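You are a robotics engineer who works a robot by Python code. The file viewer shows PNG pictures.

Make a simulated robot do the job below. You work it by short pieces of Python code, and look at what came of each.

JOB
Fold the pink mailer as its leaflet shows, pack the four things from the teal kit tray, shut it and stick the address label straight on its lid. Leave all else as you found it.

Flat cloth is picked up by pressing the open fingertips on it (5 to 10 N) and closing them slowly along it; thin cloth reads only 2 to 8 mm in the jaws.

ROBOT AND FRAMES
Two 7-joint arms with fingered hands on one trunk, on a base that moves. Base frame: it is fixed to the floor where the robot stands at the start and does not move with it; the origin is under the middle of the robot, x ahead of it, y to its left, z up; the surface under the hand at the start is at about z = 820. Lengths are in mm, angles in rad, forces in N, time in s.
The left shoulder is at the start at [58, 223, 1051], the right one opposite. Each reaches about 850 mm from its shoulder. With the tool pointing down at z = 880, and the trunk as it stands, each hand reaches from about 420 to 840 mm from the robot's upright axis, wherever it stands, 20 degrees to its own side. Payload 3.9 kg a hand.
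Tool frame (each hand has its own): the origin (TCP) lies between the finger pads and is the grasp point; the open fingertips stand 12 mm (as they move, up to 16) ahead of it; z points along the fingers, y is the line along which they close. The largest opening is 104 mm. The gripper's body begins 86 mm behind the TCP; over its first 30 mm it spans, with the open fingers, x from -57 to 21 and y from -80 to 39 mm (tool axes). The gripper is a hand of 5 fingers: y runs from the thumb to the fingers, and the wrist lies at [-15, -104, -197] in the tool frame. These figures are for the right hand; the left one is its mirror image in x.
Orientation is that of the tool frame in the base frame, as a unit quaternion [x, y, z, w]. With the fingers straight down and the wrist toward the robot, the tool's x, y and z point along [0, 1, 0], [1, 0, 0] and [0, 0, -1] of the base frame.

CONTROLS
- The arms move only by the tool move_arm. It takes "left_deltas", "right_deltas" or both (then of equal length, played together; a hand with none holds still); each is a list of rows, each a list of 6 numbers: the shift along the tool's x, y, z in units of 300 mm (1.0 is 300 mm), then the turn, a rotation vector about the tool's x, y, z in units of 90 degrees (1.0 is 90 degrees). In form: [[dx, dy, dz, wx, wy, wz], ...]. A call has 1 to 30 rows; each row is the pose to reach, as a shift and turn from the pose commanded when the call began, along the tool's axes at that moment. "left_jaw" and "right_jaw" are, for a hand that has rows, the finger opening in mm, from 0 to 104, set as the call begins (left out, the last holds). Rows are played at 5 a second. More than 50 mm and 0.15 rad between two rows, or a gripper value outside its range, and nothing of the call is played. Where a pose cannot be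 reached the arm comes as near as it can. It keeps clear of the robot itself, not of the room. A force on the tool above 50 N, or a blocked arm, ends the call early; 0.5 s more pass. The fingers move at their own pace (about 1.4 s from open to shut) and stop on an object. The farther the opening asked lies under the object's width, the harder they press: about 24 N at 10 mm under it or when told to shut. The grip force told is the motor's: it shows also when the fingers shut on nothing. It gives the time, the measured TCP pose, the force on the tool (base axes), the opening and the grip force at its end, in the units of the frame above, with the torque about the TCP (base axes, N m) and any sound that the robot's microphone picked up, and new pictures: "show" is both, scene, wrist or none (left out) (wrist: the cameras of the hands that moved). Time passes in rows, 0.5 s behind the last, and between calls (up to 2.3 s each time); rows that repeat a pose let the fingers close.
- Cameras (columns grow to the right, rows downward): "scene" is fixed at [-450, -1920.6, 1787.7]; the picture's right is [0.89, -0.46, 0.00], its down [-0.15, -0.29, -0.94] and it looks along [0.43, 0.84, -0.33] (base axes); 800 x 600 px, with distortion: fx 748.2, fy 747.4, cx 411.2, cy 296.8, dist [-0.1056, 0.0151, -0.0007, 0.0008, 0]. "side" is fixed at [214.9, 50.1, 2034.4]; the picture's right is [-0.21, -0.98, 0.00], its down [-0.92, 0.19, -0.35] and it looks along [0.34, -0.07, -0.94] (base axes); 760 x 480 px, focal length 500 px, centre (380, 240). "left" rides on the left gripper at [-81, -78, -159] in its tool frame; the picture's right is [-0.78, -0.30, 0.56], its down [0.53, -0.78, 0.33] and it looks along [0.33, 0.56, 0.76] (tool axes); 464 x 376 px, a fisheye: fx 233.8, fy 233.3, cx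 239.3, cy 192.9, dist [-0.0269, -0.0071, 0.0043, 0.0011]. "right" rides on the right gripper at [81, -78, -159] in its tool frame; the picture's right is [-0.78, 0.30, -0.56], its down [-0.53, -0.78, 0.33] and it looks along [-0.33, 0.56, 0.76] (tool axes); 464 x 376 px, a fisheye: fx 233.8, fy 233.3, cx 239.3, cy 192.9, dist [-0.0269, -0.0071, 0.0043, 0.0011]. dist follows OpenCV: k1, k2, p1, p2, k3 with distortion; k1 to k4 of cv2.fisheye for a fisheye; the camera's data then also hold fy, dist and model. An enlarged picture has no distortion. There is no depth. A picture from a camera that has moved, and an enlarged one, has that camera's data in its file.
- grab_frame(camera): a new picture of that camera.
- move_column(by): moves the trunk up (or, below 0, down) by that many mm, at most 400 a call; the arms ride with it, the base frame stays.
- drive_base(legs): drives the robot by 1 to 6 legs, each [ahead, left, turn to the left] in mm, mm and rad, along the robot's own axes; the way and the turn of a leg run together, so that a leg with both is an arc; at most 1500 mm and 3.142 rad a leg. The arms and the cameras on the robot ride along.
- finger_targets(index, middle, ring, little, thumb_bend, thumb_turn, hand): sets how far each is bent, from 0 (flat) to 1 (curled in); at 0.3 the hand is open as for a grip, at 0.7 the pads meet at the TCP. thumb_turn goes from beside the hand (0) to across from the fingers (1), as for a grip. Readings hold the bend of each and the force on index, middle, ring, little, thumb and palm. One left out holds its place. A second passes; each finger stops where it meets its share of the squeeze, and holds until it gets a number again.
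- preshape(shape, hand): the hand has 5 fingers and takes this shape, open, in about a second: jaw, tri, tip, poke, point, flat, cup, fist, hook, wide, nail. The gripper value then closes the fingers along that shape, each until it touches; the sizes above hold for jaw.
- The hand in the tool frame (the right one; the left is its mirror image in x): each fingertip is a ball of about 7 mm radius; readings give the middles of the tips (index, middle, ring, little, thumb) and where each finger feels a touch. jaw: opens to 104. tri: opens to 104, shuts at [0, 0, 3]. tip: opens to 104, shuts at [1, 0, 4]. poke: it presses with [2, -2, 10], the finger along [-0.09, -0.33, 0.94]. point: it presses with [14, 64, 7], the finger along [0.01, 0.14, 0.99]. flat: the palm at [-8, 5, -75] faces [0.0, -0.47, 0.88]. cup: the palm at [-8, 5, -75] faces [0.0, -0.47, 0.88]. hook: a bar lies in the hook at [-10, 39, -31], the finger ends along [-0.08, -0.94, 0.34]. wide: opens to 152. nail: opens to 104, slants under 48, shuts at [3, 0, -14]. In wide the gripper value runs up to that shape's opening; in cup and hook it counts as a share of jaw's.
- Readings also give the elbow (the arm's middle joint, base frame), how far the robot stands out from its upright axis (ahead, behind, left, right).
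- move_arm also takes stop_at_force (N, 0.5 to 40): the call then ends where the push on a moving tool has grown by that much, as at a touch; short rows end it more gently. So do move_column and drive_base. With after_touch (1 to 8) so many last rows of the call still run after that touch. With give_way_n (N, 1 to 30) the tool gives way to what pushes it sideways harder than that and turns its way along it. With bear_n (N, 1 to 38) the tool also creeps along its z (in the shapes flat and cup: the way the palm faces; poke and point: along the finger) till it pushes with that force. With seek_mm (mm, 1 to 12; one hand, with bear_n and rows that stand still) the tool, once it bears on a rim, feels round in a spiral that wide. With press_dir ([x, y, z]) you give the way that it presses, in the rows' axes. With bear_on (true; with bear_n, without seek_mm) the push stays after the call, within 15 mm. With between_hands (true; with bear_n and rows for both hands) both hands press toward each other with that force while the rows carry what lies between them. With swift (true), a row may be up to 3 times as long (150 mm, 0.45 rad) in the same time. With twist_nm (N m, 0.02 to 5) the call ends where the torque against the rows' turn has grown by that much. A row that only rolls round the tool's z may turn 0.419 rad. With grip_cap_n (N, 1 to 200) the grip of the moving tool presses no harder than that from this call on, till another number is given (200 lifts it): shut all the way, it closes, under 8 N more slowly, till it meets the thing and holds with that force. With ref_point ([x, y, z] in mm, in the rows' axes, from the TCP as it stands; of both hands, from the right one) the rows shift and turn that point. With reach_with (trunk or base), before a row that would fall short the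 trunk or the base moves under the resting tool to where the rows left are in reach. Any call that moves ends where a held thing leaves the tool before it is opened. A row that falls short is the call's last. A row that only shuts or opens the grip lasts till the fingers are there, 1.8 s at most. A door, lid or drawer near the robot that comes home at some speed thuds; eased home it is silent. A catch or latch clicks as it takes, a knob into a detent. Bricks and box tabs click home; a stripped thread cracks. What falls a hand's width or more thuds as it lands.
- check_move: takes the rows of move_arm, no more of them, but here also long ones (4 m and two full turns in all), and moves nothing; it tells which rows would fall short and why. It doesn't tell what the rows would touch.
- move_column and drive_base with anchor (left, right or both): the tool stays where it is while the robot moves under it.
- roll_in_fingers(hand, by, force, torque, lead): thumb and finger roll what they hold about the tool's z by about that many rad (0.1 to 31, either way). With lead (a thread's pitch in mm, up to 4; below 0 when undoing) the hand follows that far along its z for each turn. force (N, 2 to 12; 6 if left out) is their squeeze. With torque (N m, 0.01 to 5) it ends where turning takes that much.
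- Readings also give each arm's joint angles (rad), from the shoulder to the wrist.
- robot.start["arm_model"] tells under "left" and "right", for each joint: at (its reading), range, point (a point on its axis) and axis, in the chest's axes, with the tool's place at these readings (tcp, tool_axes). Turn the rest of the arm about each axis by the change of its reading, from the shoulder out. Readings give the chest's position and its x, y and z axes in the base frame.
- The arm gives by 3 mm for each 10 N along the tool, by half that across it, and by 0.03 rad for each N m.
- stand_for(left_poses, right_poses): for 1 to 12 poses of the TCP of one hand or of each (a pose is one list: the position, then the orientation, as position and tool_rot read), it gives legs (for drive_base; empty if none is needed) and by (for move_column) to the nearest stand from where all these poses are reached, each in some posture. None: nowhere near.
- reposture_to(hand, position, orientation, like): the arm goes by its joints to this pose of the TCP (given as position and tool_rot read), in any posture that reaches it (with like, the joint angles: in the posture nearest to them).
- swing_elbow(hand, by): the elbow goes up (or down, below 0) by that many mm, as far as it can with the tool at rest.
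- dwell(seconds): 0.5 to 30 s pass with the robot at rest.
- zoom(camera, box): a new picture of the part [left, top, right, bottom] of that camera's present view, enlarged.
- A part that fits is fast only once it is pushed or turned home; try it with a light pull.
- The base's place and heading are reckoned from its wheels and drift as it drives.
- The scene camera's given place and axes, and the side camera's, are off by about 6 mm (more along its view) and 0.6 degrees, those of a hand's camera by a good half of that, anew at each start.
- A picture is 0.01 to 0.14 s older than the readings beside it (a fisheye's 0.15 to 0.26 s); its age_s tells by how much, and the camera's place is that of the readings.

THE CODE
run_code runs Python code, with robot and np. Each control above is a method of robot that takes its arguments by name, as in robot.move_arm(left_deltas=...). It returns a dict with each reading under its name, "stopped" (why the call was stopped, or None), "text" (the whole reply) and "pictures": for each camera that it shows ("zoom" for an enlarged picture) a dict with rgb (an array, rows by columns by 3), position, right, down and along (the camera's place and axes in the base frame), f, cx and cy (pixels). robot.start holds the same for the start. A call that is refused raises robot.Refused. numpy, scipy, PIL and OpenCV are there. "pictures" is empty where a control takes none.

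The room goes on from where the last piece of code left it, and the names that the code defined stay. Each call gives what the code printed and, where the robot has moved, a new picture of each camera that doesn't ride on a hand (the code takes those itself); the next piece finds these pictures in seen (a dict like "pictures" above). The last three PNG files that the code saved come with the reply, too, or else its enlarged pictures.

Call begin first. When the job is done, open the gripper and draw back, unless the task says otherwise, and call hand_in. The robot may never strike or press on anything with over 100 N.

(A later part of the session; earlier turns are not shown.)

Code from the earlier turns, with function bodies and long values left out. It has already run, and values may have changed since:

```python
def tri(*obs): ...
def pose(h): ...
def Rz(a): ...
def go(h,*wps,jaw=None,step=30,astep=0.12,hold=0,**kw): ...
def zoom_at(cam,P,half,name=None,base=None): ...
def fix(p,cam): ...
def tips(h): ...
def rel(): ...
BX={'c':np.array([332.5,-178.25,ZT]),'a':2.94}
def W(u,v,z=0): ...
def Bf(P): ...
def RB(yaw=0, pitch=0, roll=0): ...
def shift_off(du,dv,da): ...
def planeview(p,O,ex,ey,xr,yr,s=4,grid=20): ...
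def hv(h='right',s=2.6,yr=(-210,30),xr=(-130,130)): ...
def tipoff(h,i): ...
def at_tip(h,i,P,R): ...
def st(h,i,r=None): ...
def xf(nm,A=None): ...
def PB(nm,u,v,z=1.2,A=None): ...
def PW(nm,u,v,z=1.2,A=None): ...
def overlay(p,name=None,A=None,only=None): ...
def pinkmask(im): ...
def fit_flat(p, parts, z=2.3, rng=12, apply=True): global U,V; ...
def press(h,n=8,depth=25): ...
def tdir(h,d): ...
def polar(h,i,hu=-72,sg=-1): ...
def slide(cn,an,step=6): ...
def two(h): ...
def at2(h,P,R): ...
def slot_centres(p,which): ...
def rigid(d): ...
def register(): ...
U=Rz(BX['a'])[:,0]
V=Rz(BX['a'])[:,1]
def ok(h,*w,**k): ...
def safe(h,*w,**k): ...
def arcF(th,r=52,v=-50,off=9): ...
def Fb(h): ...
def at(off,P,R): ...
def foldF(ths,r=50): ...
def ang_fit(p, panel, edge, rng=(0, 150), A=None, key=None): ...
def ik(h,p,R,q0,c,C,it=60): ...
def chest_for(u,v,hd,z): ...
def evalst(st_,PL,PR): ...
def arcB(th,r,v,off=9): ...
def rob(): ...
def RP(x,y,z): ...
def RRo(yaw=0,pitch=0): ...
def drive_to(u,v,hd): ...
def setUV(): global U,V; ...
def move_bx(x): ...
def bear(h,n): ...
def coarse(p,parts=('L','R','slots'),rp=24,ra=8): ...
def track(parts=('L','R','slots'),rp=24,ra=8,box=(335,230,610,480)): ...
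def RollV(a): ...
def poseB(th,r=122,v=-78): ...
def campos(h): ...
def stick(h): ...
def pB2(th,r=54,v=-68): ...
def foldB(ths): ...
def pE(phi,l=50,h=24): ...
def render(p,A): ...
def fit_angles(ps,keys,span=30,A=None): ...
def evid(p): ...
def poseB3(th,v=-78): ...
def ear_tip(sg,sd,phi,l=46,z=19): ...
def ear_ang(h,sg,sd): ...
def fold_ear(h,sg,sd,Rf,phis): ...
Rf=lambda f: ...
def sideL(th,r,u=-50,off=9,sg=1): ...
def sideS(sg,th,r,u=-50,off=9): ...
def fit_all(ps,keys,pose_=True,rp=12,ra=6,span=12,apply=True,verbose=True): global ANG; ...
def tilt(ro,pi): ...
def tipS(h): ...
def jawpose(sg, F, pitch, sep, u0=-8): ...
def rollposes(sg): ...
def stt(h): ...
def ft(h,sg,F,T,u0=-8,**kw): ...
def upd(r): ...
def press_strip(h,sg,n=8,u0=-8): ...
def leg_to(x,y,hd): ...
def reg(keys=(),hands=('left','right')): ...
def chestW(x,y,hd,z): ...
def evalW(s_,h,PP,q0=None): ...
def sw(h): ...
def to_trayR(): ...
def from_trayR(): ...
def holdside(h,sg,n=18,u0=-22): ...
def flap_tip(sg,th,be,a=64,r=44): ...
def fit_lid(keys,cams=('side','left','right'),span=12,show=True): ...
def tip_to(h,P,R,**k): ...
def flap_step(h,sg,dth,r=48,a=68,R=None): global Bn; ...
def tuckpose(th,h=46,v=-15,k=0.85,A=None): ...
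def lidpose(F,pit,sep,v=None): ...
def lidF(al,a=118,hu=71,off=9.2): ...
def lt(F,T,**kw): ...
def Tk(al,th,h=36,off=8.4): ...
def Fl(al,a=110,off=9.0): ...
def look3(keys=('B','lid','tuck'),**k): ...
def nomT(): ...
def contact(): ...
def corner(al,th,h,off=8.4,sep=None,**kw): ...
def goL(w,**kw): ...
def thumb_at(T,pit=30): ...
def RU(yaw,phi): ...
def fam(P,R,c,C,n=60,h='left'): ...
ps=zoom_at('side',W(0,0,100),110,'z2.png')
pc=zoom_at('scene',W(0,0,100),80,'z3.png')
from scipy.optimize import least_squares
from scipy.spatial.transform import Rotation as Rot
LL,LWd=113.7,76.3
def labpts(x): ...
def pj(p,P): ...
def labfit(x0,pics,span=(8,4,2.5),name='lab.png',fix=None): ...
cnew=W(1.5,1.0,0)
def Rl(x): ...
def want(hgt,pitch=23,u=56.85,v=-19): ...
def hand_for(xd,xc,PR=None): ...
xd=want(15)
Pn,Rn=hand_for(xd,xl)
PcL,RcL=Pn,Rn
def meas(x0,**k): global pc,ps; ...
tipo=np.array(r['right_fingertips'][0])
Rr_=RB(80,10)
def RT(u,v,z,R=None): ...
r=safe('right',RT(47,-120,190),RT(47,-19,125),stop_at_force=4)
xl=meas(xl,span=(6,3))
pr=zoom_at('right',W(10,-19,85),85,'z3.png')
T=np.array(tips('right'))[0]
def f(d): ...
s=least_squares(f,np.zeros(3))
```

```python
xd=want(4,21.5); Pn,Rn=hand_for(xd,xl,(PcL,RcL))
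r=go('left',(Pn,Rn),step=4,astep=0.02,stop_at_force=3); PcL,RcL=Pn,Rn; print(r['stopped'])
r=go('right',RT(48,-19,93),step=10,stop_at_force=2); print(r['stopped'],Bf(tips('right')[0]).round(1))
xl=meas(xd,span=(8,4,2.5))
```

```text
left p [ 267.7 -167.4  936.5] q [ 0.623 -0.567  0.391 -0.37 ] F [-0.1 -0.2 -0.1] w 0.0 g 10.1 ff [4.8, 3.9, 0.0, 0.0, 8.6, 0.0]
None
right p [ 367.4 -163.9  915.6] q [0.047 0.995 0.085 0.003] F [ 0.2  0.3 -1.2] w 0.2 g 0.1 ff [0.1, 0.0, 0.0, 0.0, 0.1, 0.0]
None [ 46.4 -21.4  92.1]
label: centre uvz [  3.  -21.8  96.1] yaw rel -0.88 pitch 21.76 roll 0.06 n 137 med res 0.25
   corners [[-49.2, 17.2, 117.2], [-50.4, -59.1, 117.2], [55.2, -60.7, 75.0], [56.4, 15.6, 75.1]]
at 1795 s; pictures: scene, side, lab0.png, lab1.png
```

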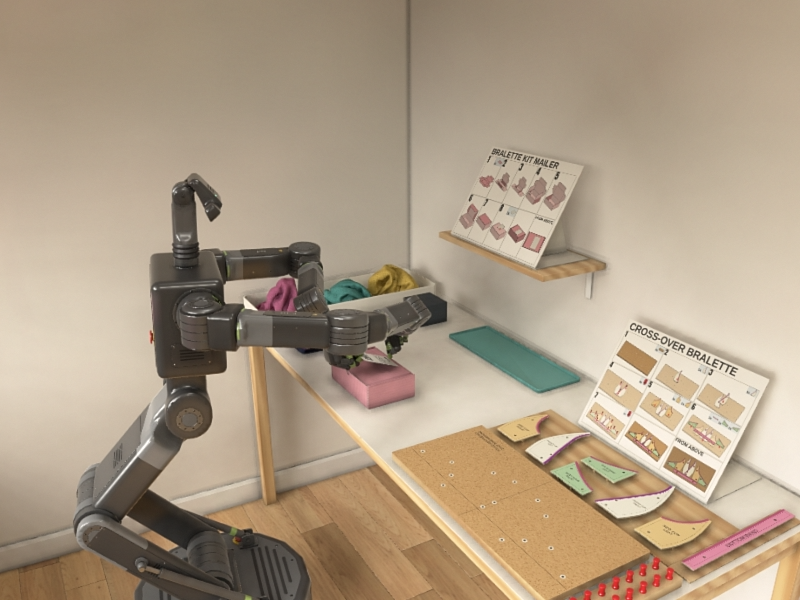

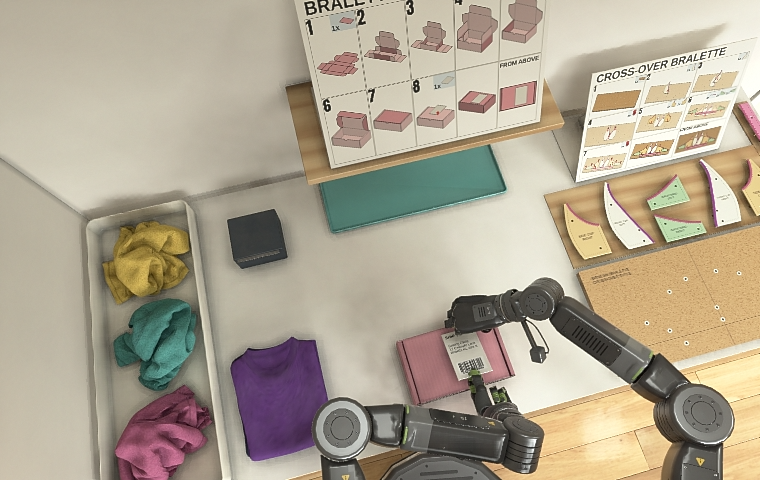

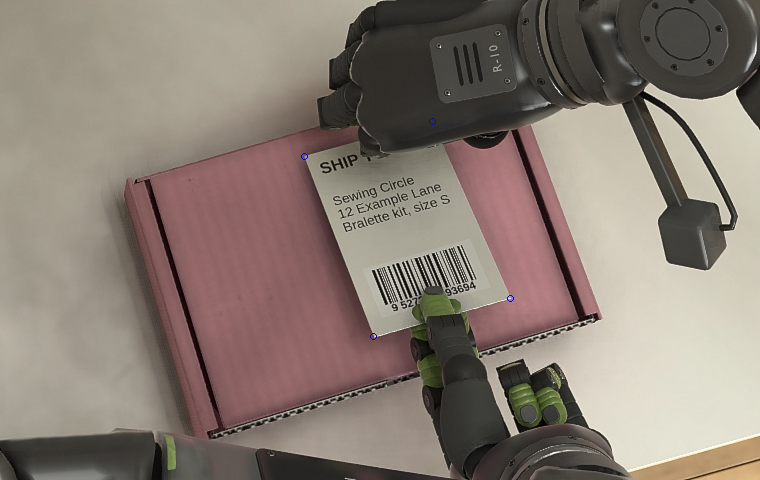

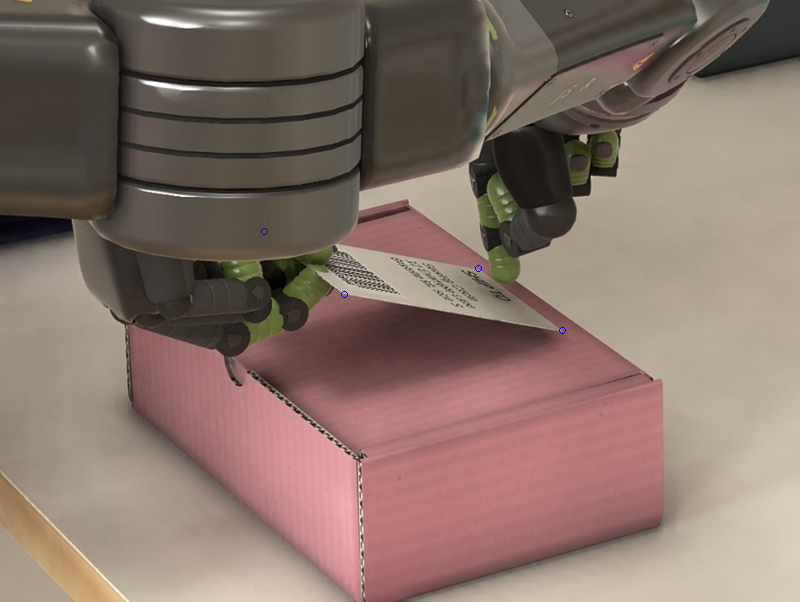

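```python
def relmove(h,dp,dR=np.eye(3),about=None,n=3,**k):
    P,R=pose(h); about=P if about is None else about
    Pn=about+dp+dR@(P-about); rv=Rot.from_matrix(R.T@dR@R).as_rotvec()
    d=np.r_[R.T@(Pn-P)/300,rv/(np.pi/2)]
    rows=[(d*(i+1)/n).tolist() for i in range(n)]+[d.tolist()]*k.pop('hold',0)
    r=robot.move_arm(**{h+'_deltas':rows},**k); upd(r); return r
xd=want(0.3,21.5,u=57.0,v=-19.3); xd[3]-=0.3
r=relmove('left',xd[:3]-xl[:3],Rl(xd)@Rl(xl).T,xl[:3],n=4,stop_at_force=3); print(r['stopped'],r['left_force'])
r=relmove('right',1.0*U+1.5*V+np.array([0,0,-7.]),n=2); print(Bf(tips('right')[0]).round(1),r['right_force'])
r=relmove('right',np.array([0,0,-8.]),n=12,stop_at_force=1.5,hold=2); print(r['stopped'],Bf(tips('right')[0]).round(1),r['right_force'],r['right_finger forces'])
xl=meas(xd,span=(8,4,2.5))
pr=zoom_at('right',W(10,-19,80),85,'z3.png')
```

```text
None [-0.7, -0.2, -0.2]
[ 46.6 -19.2  84.9] [-0.6, 0.5, -0.1]
stopped in row 8 (right hand): the force on the tool changed by as much as was asked; the commanded pose now lies on the row's line, as far along as the tool got [ 47.8 -20.1  83.3] [0.4, -0.5, 0.7] [0.3, 0.0, 0.0, 0.0, 0.0, 0.0]
label: centre uvz [  4.7 -20.   90.9] yaw rel -1.31 pitch 21.73 roll 0.12 n 128 med res 0.26
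   corners [[-47.2, 19.4, 112.0], [-49.0, -56.9, 111.9], [56.6, -59.3, 69.8], [58.4, 17.0, 69.9]]
at 1799 s; pictures: scene, side, lab0.png, lab1.png, z3.png
```

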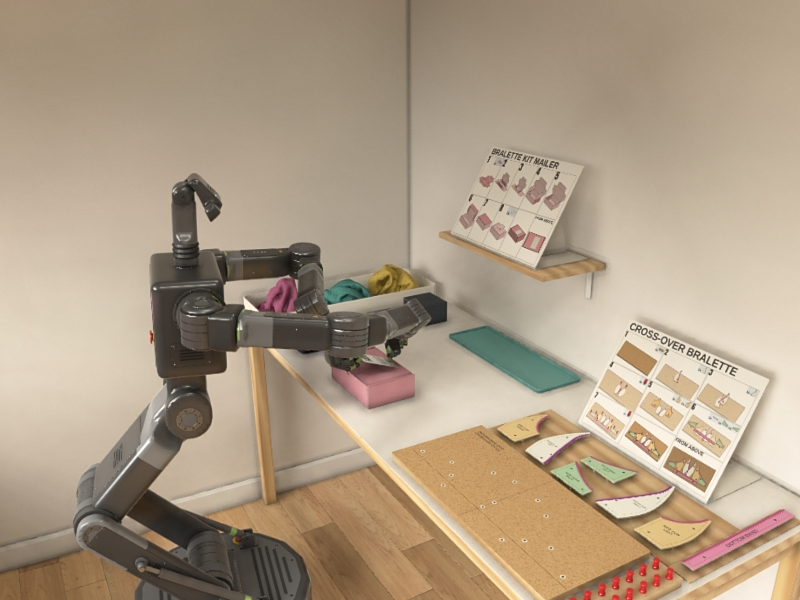

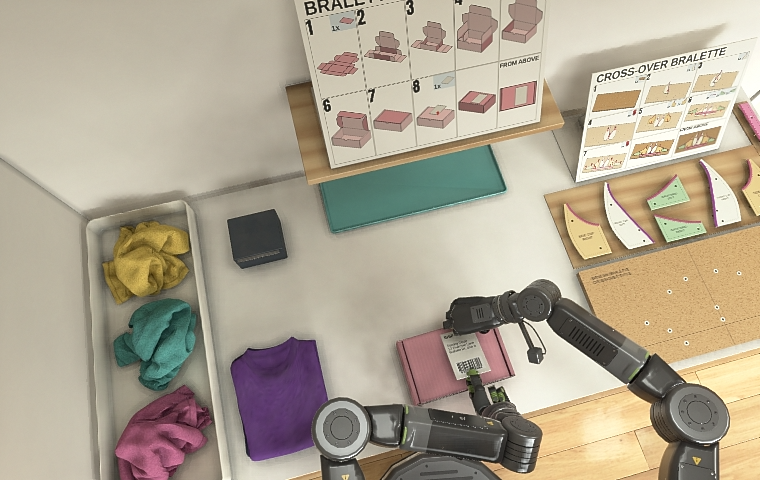

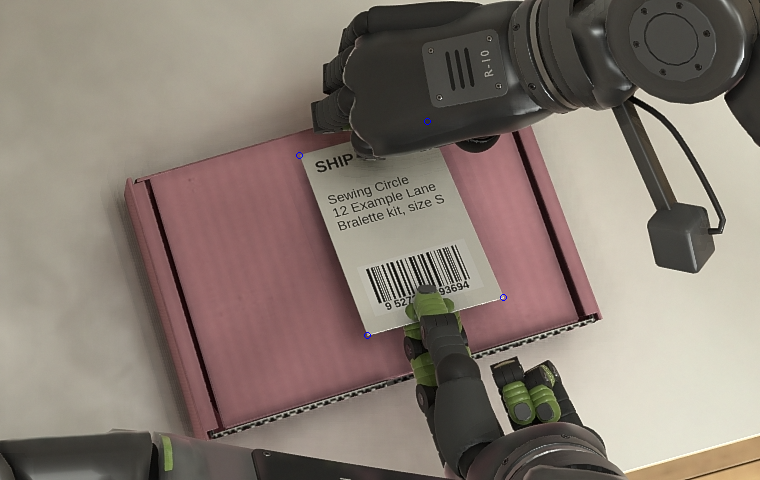

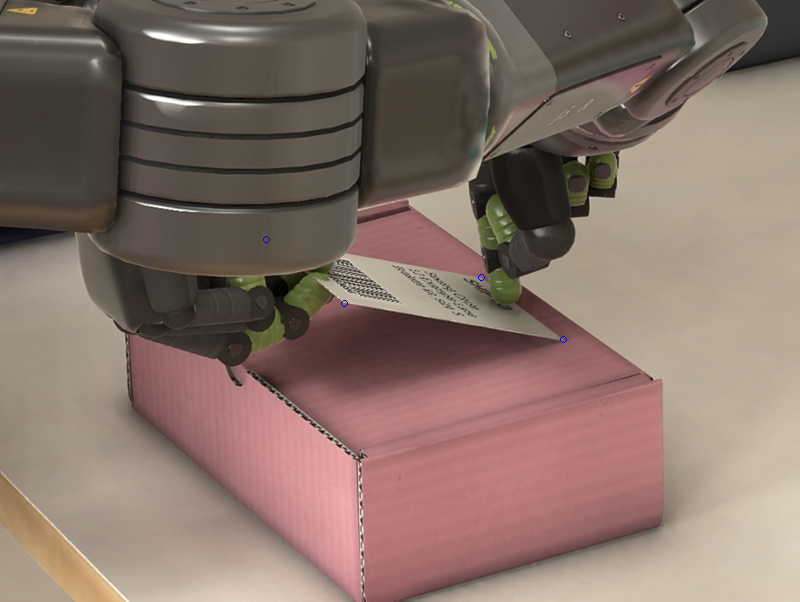

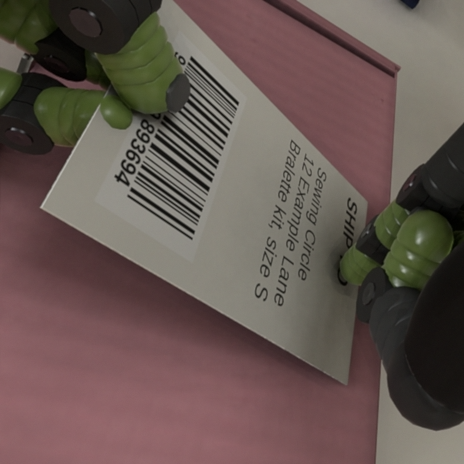

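```python
r=relmove('left',0.6*V,Rz(1.3),W(52,-21,70),n=4,hold=2,stop_at_force=2); print(r['stopped'],r['left_force'],r.get('right_mean force'),r['right_finger forces'])
xl=meas(xl,span=(8,4,2.5))
```

```text
None [0.8, 0.0, -0.1] [-0.19, -0.01, 0.13] [0.3, 0.0, 0.0, 0.0, 0.1, 0.1]
label: centre uvz [  3.8 -21.5  91.2] yaw rel -0.70 pitch 21.96 roll -0.07 n 127 med res 0.25
   corners [[-48.4, 17.3, 112.4], [-49.3, -59.0, 112.5], [56.1, -60.3, 70.0], [57.0, 16.0, 69.9]]
at 1800 s; pictures: scene, side, lab0.png, lab1.png
```

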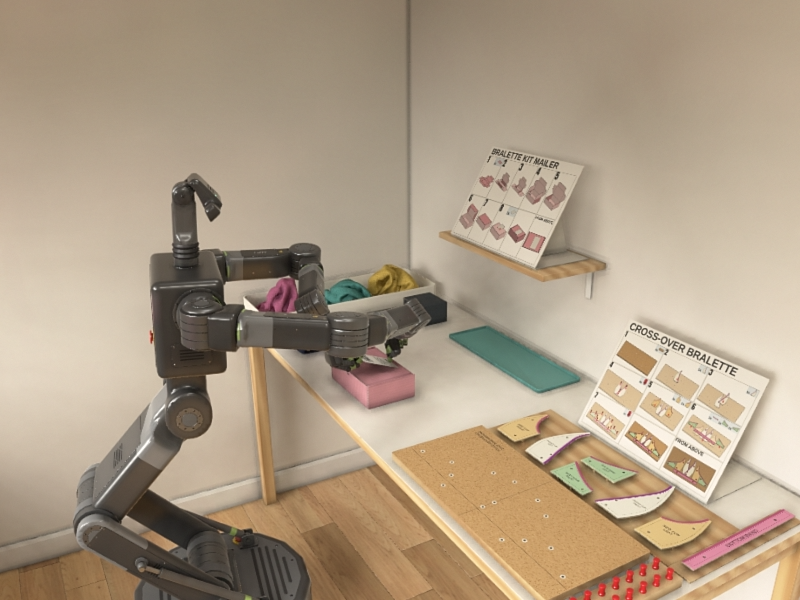

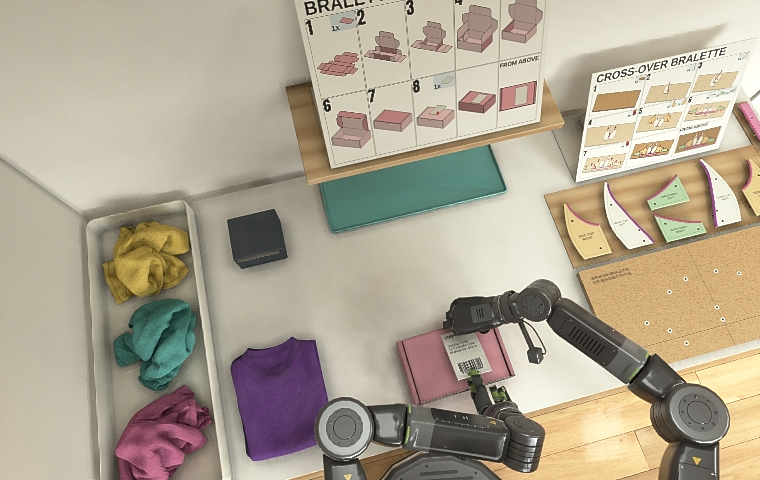

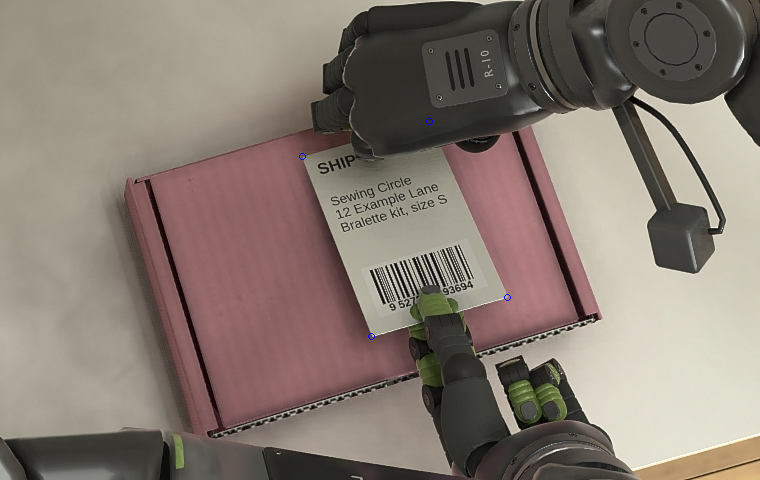

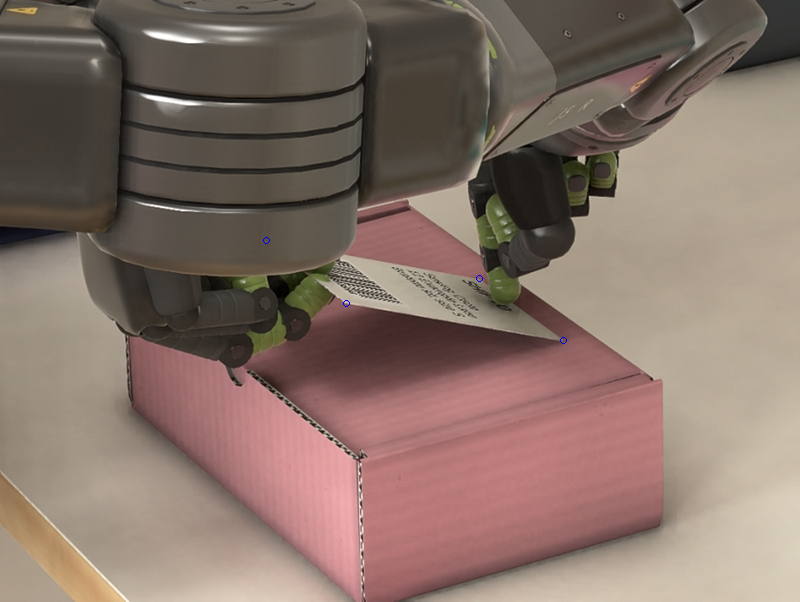

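```python
r=relmove('left',2.0*V,Rz(0.7),xl[:3],n=4,hold=1,stop_at_force=2); print(r['stopped'],r['left_force'])
r=relmove('right',np.array([0,0,-1.2]),n=2,hold=2); print(r['stopped'],r.get('right_mean force'),r['right_finger forces'],Bf(tips('right')[0]).round(1))
xl=meas(xl,span=(8,4,2.5))
```

```text
None [0.5, -0.3, -0.1]
None [0.18, -0.42, 2.58] [1.6, 0.0, 0.1, 0.1, 0.1, 0.1] [ 49.  -20.7  82.1]
label: centre uvz [  4.6 -19.8  91. ] yaw rel -0.20 pitch 22.00 roll 0.26 n 128 med res 0.26
   corners [[-47.9, 18.6, 112.5], [-48.3, -57.7, 112.2], [57.2, -58.1, 69.6], [57.6, 18.2, 69.9]]
at 1803 s; pictures: scene, side, lab0.png, lab1.png
```

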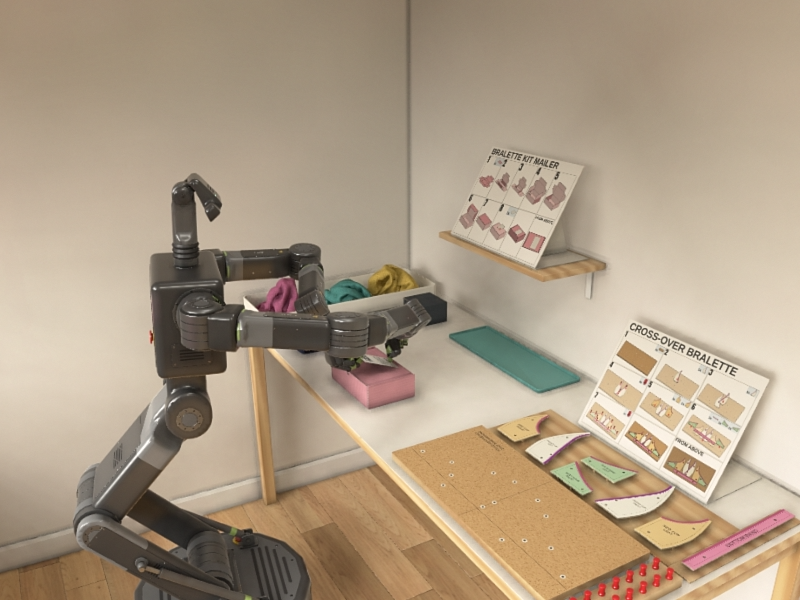

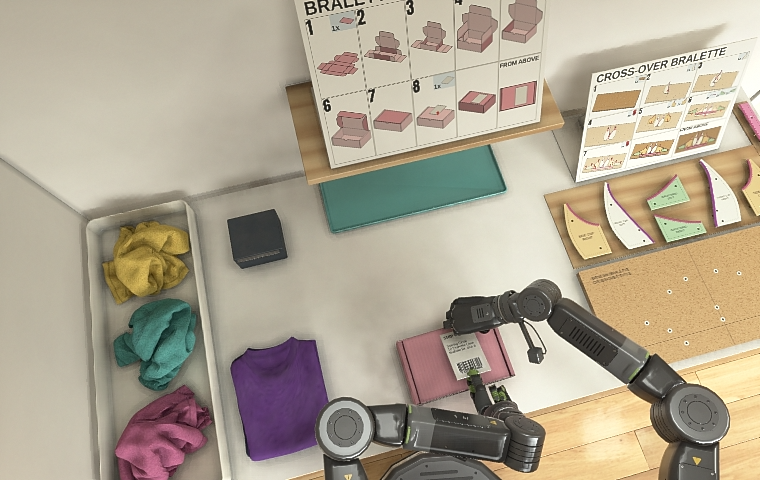

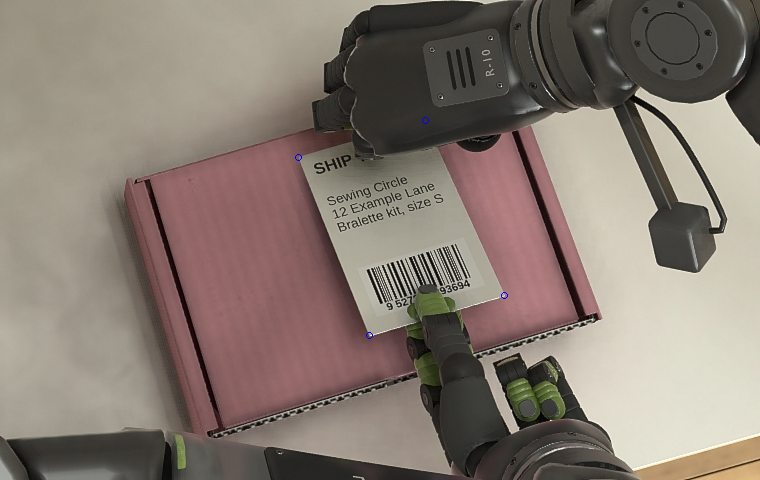

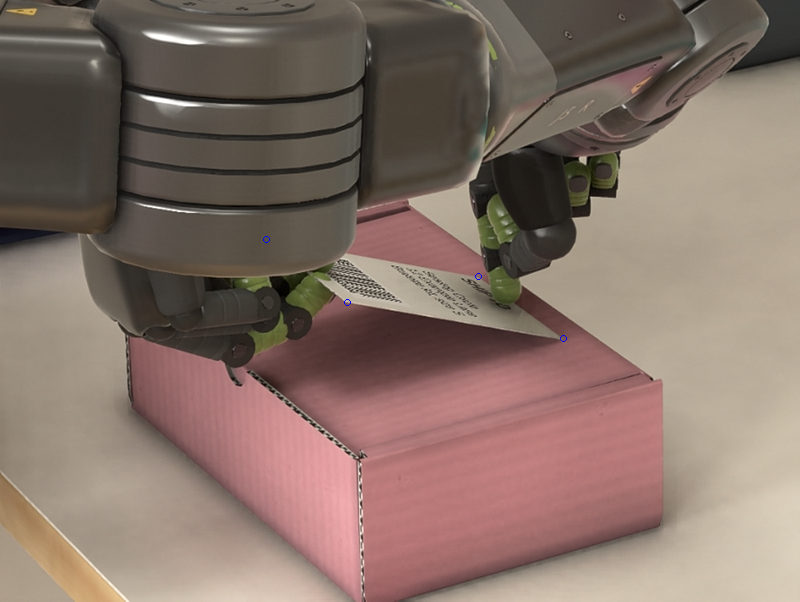

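```python
P,R=pose('right'); dn=(R.T@np.array([0,0,-1.])).tolist()
r=robot.move_arm(right_deltas=[[0]*6]*4,bear_n=2.5,press_dir=dn,bear_on=True); upd(r); print(r['stopped'],r.get('right_mean force'),r['right_finger forces'],Bf(tips('right')[0]).round(1))
r=robot.move_arm(left_deltas=[[0]*6]*4,left_jaw=5); upd(r); print(r['stopped'],r['left_force'],r['left_finger forces'],r['left_width'],r.get('right_mean force'))
xl=meas(xl,span=(12,6,3))
```

```text
None [0.78, -0.43, 2.24] [2.5, 0.0, 0.0, 0.1, 0.1, 0.0] [ 49.4 -18.6  82.5]
None [0.3, -0.1, 0.5] [0.0, 0.0, 0.1, 0.0, 0.0, 0.0] 1.8 [0.58, 0.21, 1.79]
label: centre uvz [  1.3 -23.6  91.1] yaw rel 2.22 pitch 22.17 roll 0.17 n 130 med res 0.25
   corners [[-52.7, 12.4, 112.7], [-49.8, -63.8, 112.5], [55.4, -59.7, 69.6], [52.5, 16.5, 69.8]]
at 1806 s; pictures: scene, side, lab0.png, lab1.png
```

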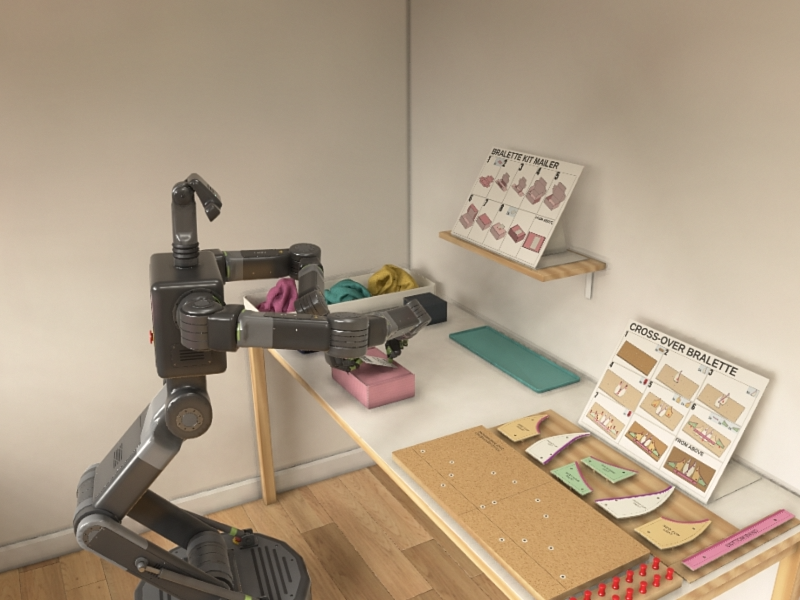

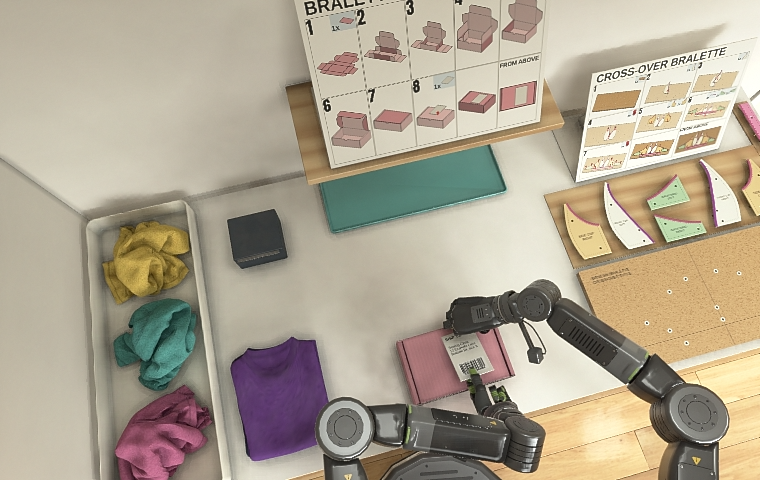

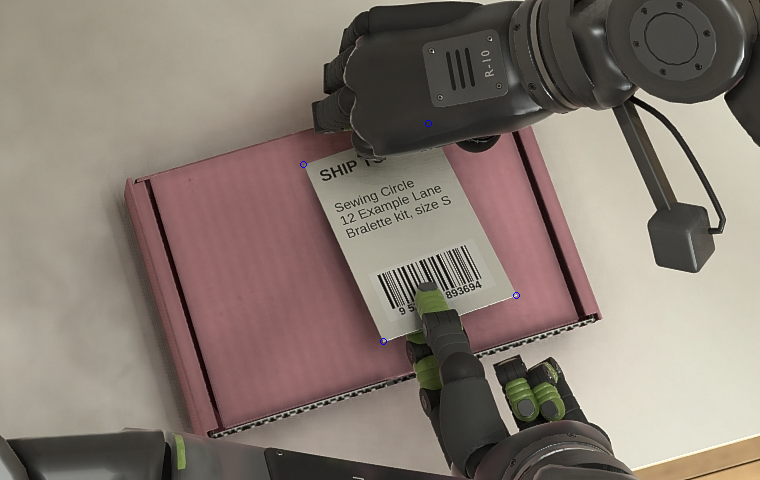

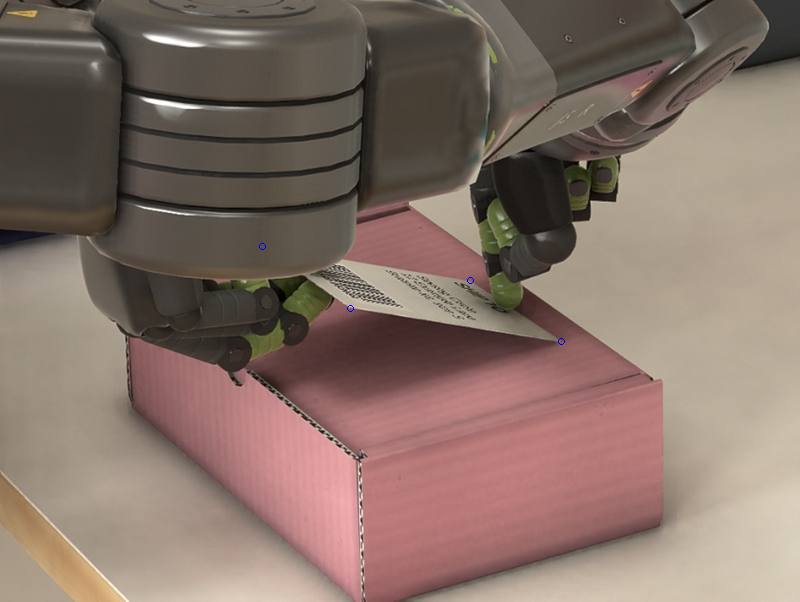

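```python
r=relmove('right',np.array([0,0,6.]),n=2,hold=1); print(r['stopped'],r['right_finger forces'],Bf(tips('right')[0]).round(1),r['left_width'],r['left_fingertips'])
xl=meas(xl,span=(12,6,3))
pr=zoom_at('right',W(0,-19,85),90,'z3.png')
```

```text
None [0.0, 0.0, 0.1, 0.1, 0.0, 0.1] [ 48.6 -20.5  84.5] 3.2 [[-7.9, 9.0, 4.7], [8.2, 9.1, 4.4], [25.4, -5.5, -57.3], [36.3, -7.3, -62.8], [0.2, -10.4, 2.9]]
label: centre uvz [  0.7 -23.9  90.2] yaw rel 2.28 pitch 21.17 roll 0.15 n 138 med res 0.26
   corners [[-53.7, 12.1, 110.8], [-50.8, -64.2, 110.6], [55.2, -59.9, 69.6], [52.2, 16.3, 69.8]]
at 1807 s; pictures: scene, side, lab0.png, lab1.png, z3.png
```

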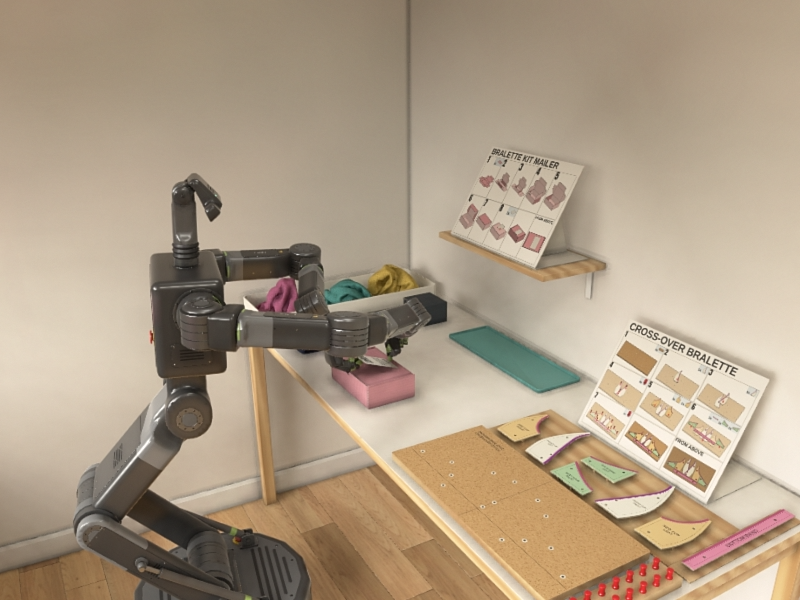

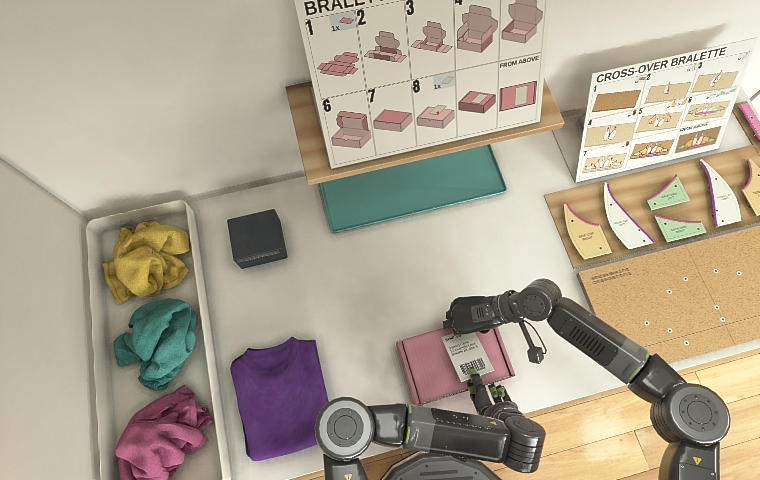

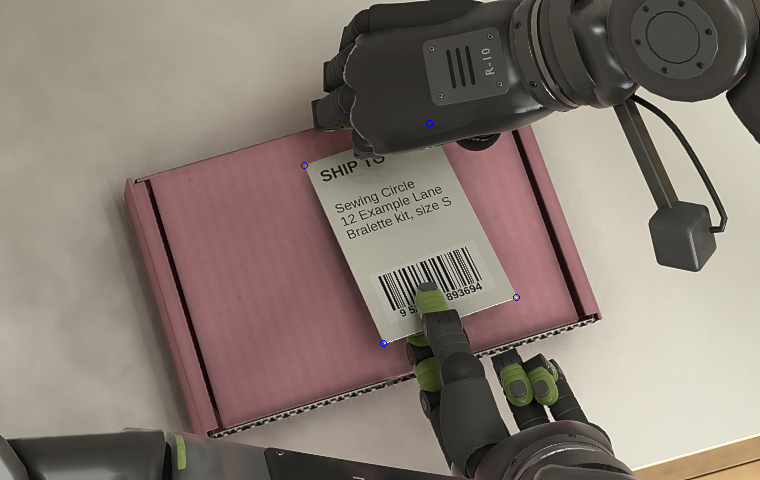

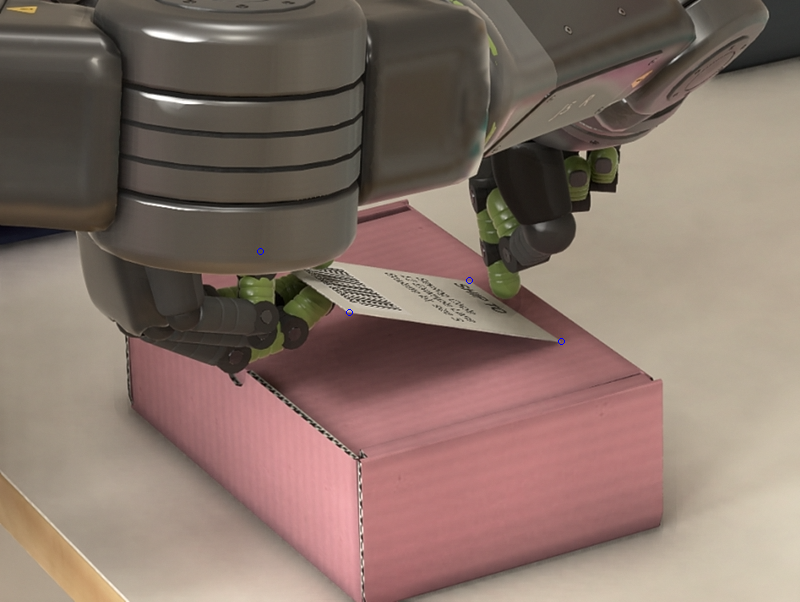

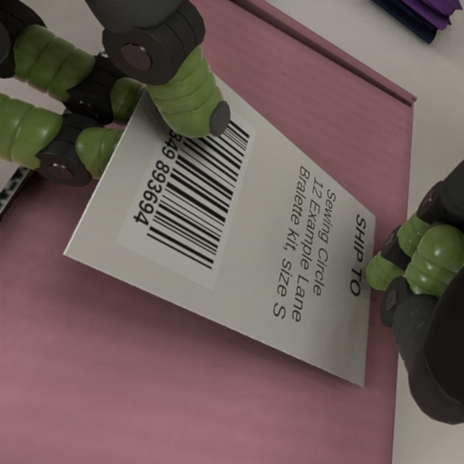

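```python
r=relmove('left',3.5*U+5*V,n=5,hold=1); print(r['stopped'],r['left_force'])
xl=meas(xl,span=(14,6,3))
```

```text
None [0.1, -0.7, 0.3]
label: centre uvz [  3.7 -21.3  90.7] yaw rel -0.60 pitch 21.61 roll 0.28 n 132 med res 0.26
   corners [[-48.7, 17.4, 111.8], [-49.6, -58.9, 111.4], [56.1, -60.0, 69.6], [57.0, 16.3, 69.9]]
at 1808 s; pictures: scene, side, lab0.png, lab1.png
```

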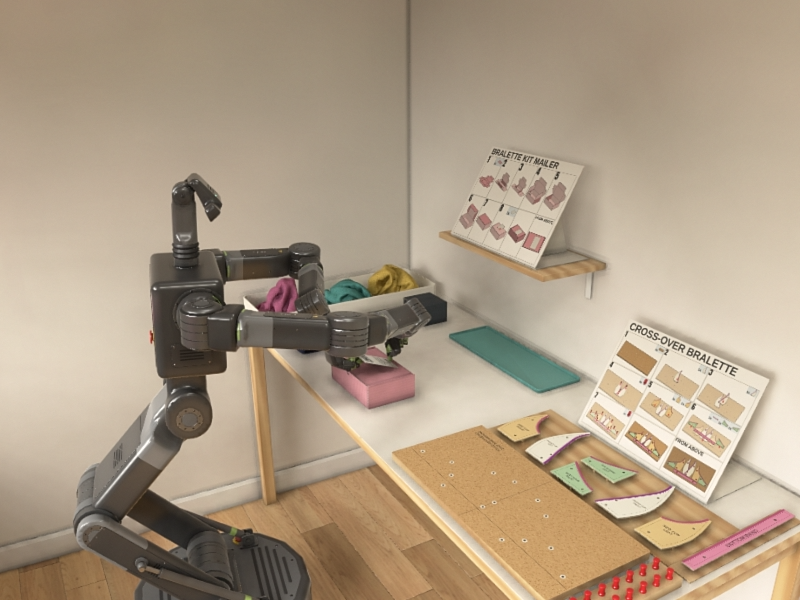

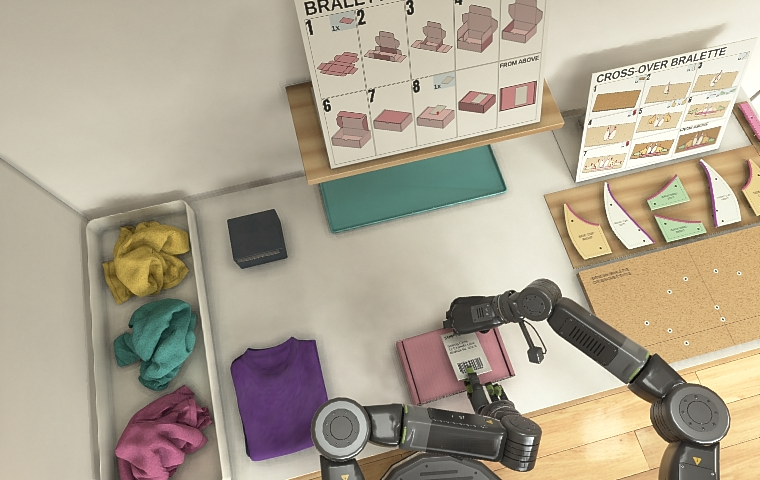

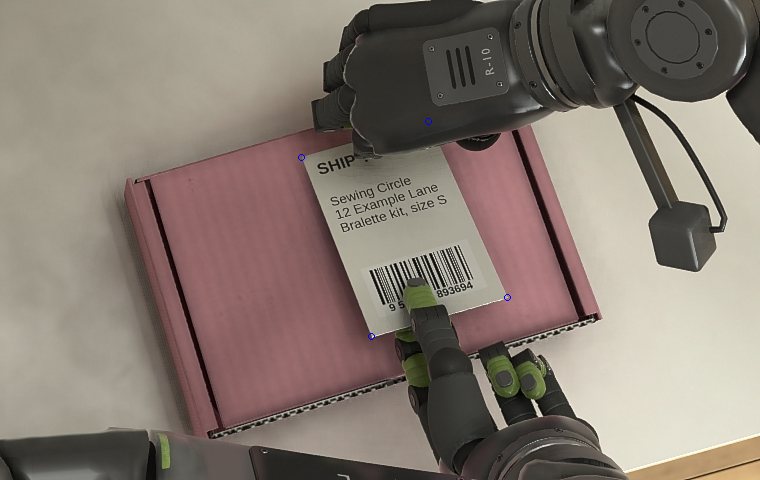

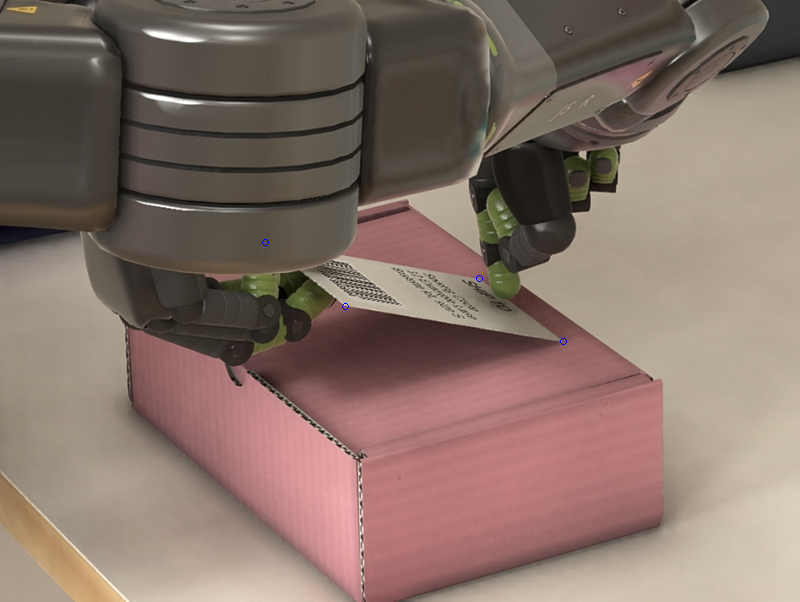

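```python
r=relmove('left',-0.9*V,n=2)
r=relmove('right',-3.0*U+np.array([0,0,3.]),n=2,hold=1); print(Bf(tips('right')[0]).round(1),r['right_finger forces'][0])
def lightpin(fmin=0.25,st=0.6,nmax=10):
    for i in range(nmax):
        r=relmove('right',np.array([0,0,-st]),n=1,hold=1); f=r['right_finger forces'][0]
        print('  pin',Bf(tips('right')[0]).round(1),f,r['right_force'])
        if f>=fmin: break
    return r
r=lightpin()
sl=-np.cos(np.radians(21.6))*U+np.array([0,0,np.sin(np.radians(21.6))])
r=relmove('left',6*sl,n=3); print(r['right_finger forces'][0],r['left_finger forces'])
xl=meas(xl,span=(14,6,3))
pr=zoom_at('right',W(0,-19,85),90,'z3.png')
```

```text
[ 44.  -19.8  88.5] 0.1
  pin [ 44.  -20.   88.3] 0.1 [0.7, 0.5, 0.1]
  pin [ 42.4 -20.   85.4] 0.0 [0.4, -0.1, -0.6]
  pin [ 45.2 -20.3  86.5] 0.1 [-0.3, 0.6, 0.4]
  pin [ 45.2 -20.1  86.4] 0.0 [-0.4, -0.4, -0.1]
  pin [ 44.4 -19.9  84.5] 0.0 [-0.5, -0.3, -0.1]
  pin [ 44.1 -18.4  85.6] 0.1 [-0.9, 0.7, 0.2]
  pin [ 44.7 -19.7  83.3] 0.1 [0.0, 0.2, 0.8]
  pin [ 43.9 -19.3  83.7] 0.1 [0.0, 0.4, -0.6]
  pin [ 43.9 -19.5  83.6] 0.2 [0.5, -0.2, 0.2]
  pin [ 46.4 -19.7  82.4] 1.9 [-0.9, 0.0, 1.5]
1.1 [0.1, 0.1, 0.1, 0.1, 0.0, 0.1]
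label: centre uvz [  3.  -21.3  90.3] yaw rel -0.44 pitch 21.29 roll 0.27 n 129 med res 0.26
   corners [[-49.6, 17.3, 111.1], [-50.3, -59.0, 110.8], [55.6, -59.8, 69.5], [56.4, 16.5, 69.9]]
at 1817 s; pictures: scene, side, lab0.png, lab1.png, z3.png
```

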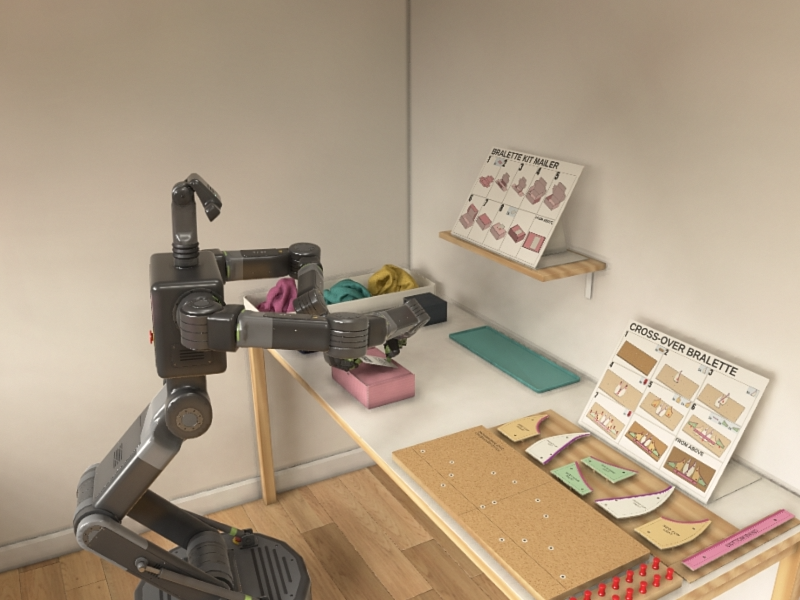

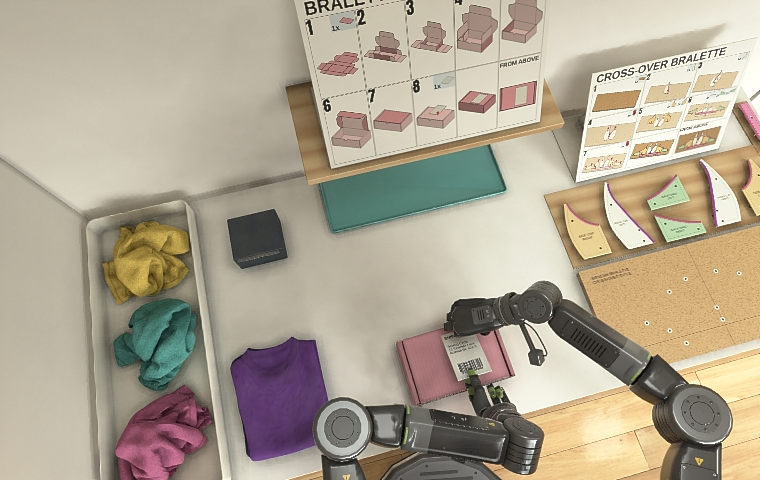

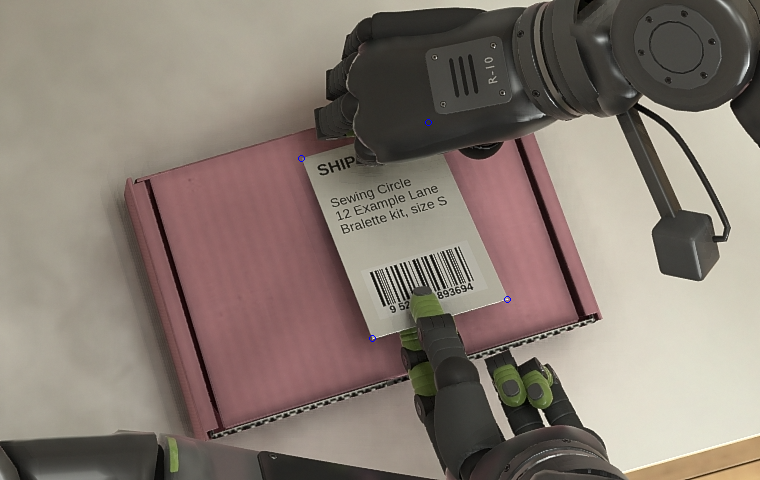

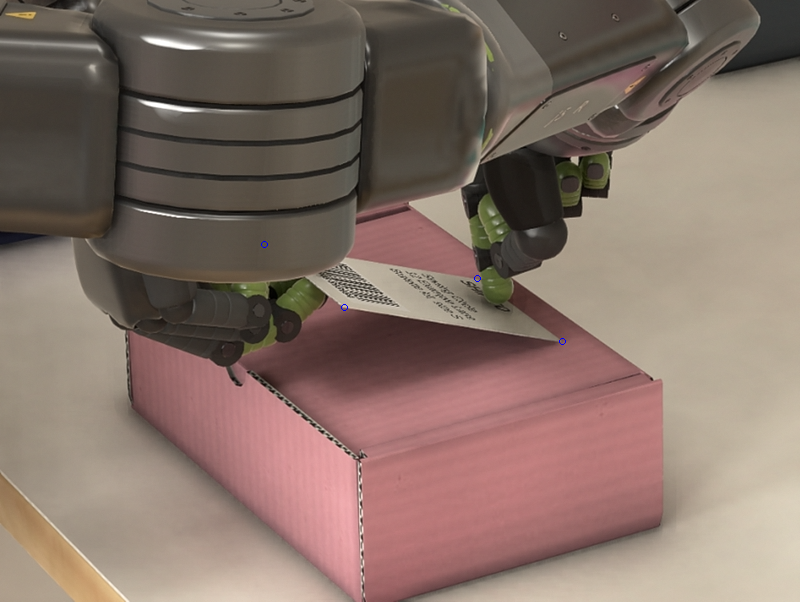

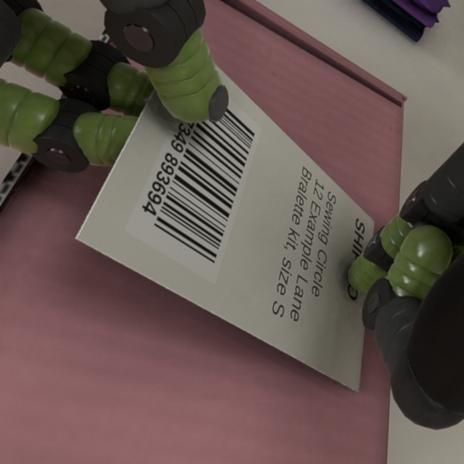

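```python
r=relmove('left',6*sl-0.8*V,n=3); print(r['right_finger forces'][0],r['left_finger forces'])
xl=meas(xl,span=(14,6,3))
pr=zoom_at('right',W(-30,-19,95),60,'z3.png')
print([ (Rl(xl).T@(t-xl[:3])).round(1).tolist() for t in np.array(tips('left'))[[0,1,4]]])
```

```text
1.0 [0.0, 0.1, 0.0, 0.0, 0.1, 0.0]
label: centre uvz [  3.  -21.3  90.3] yaw rel -0.38 pitch 21.17 roll 0.28 n 130 med res 0.27
   corners [[-49.7, 17.2, 111.0], [-50.4, -59.1, 110.6], [55.7, -59.8, 69.6], [56.3, 16.5, 69.9]]
[[-60.2, 15.2, -7.9], [-61.4, -0.7, -8.0], [-61.0, 8.7, 12.2]]
at 1818 s; pictures: scene, side, lab0.png, lab1.png, z3.png
```

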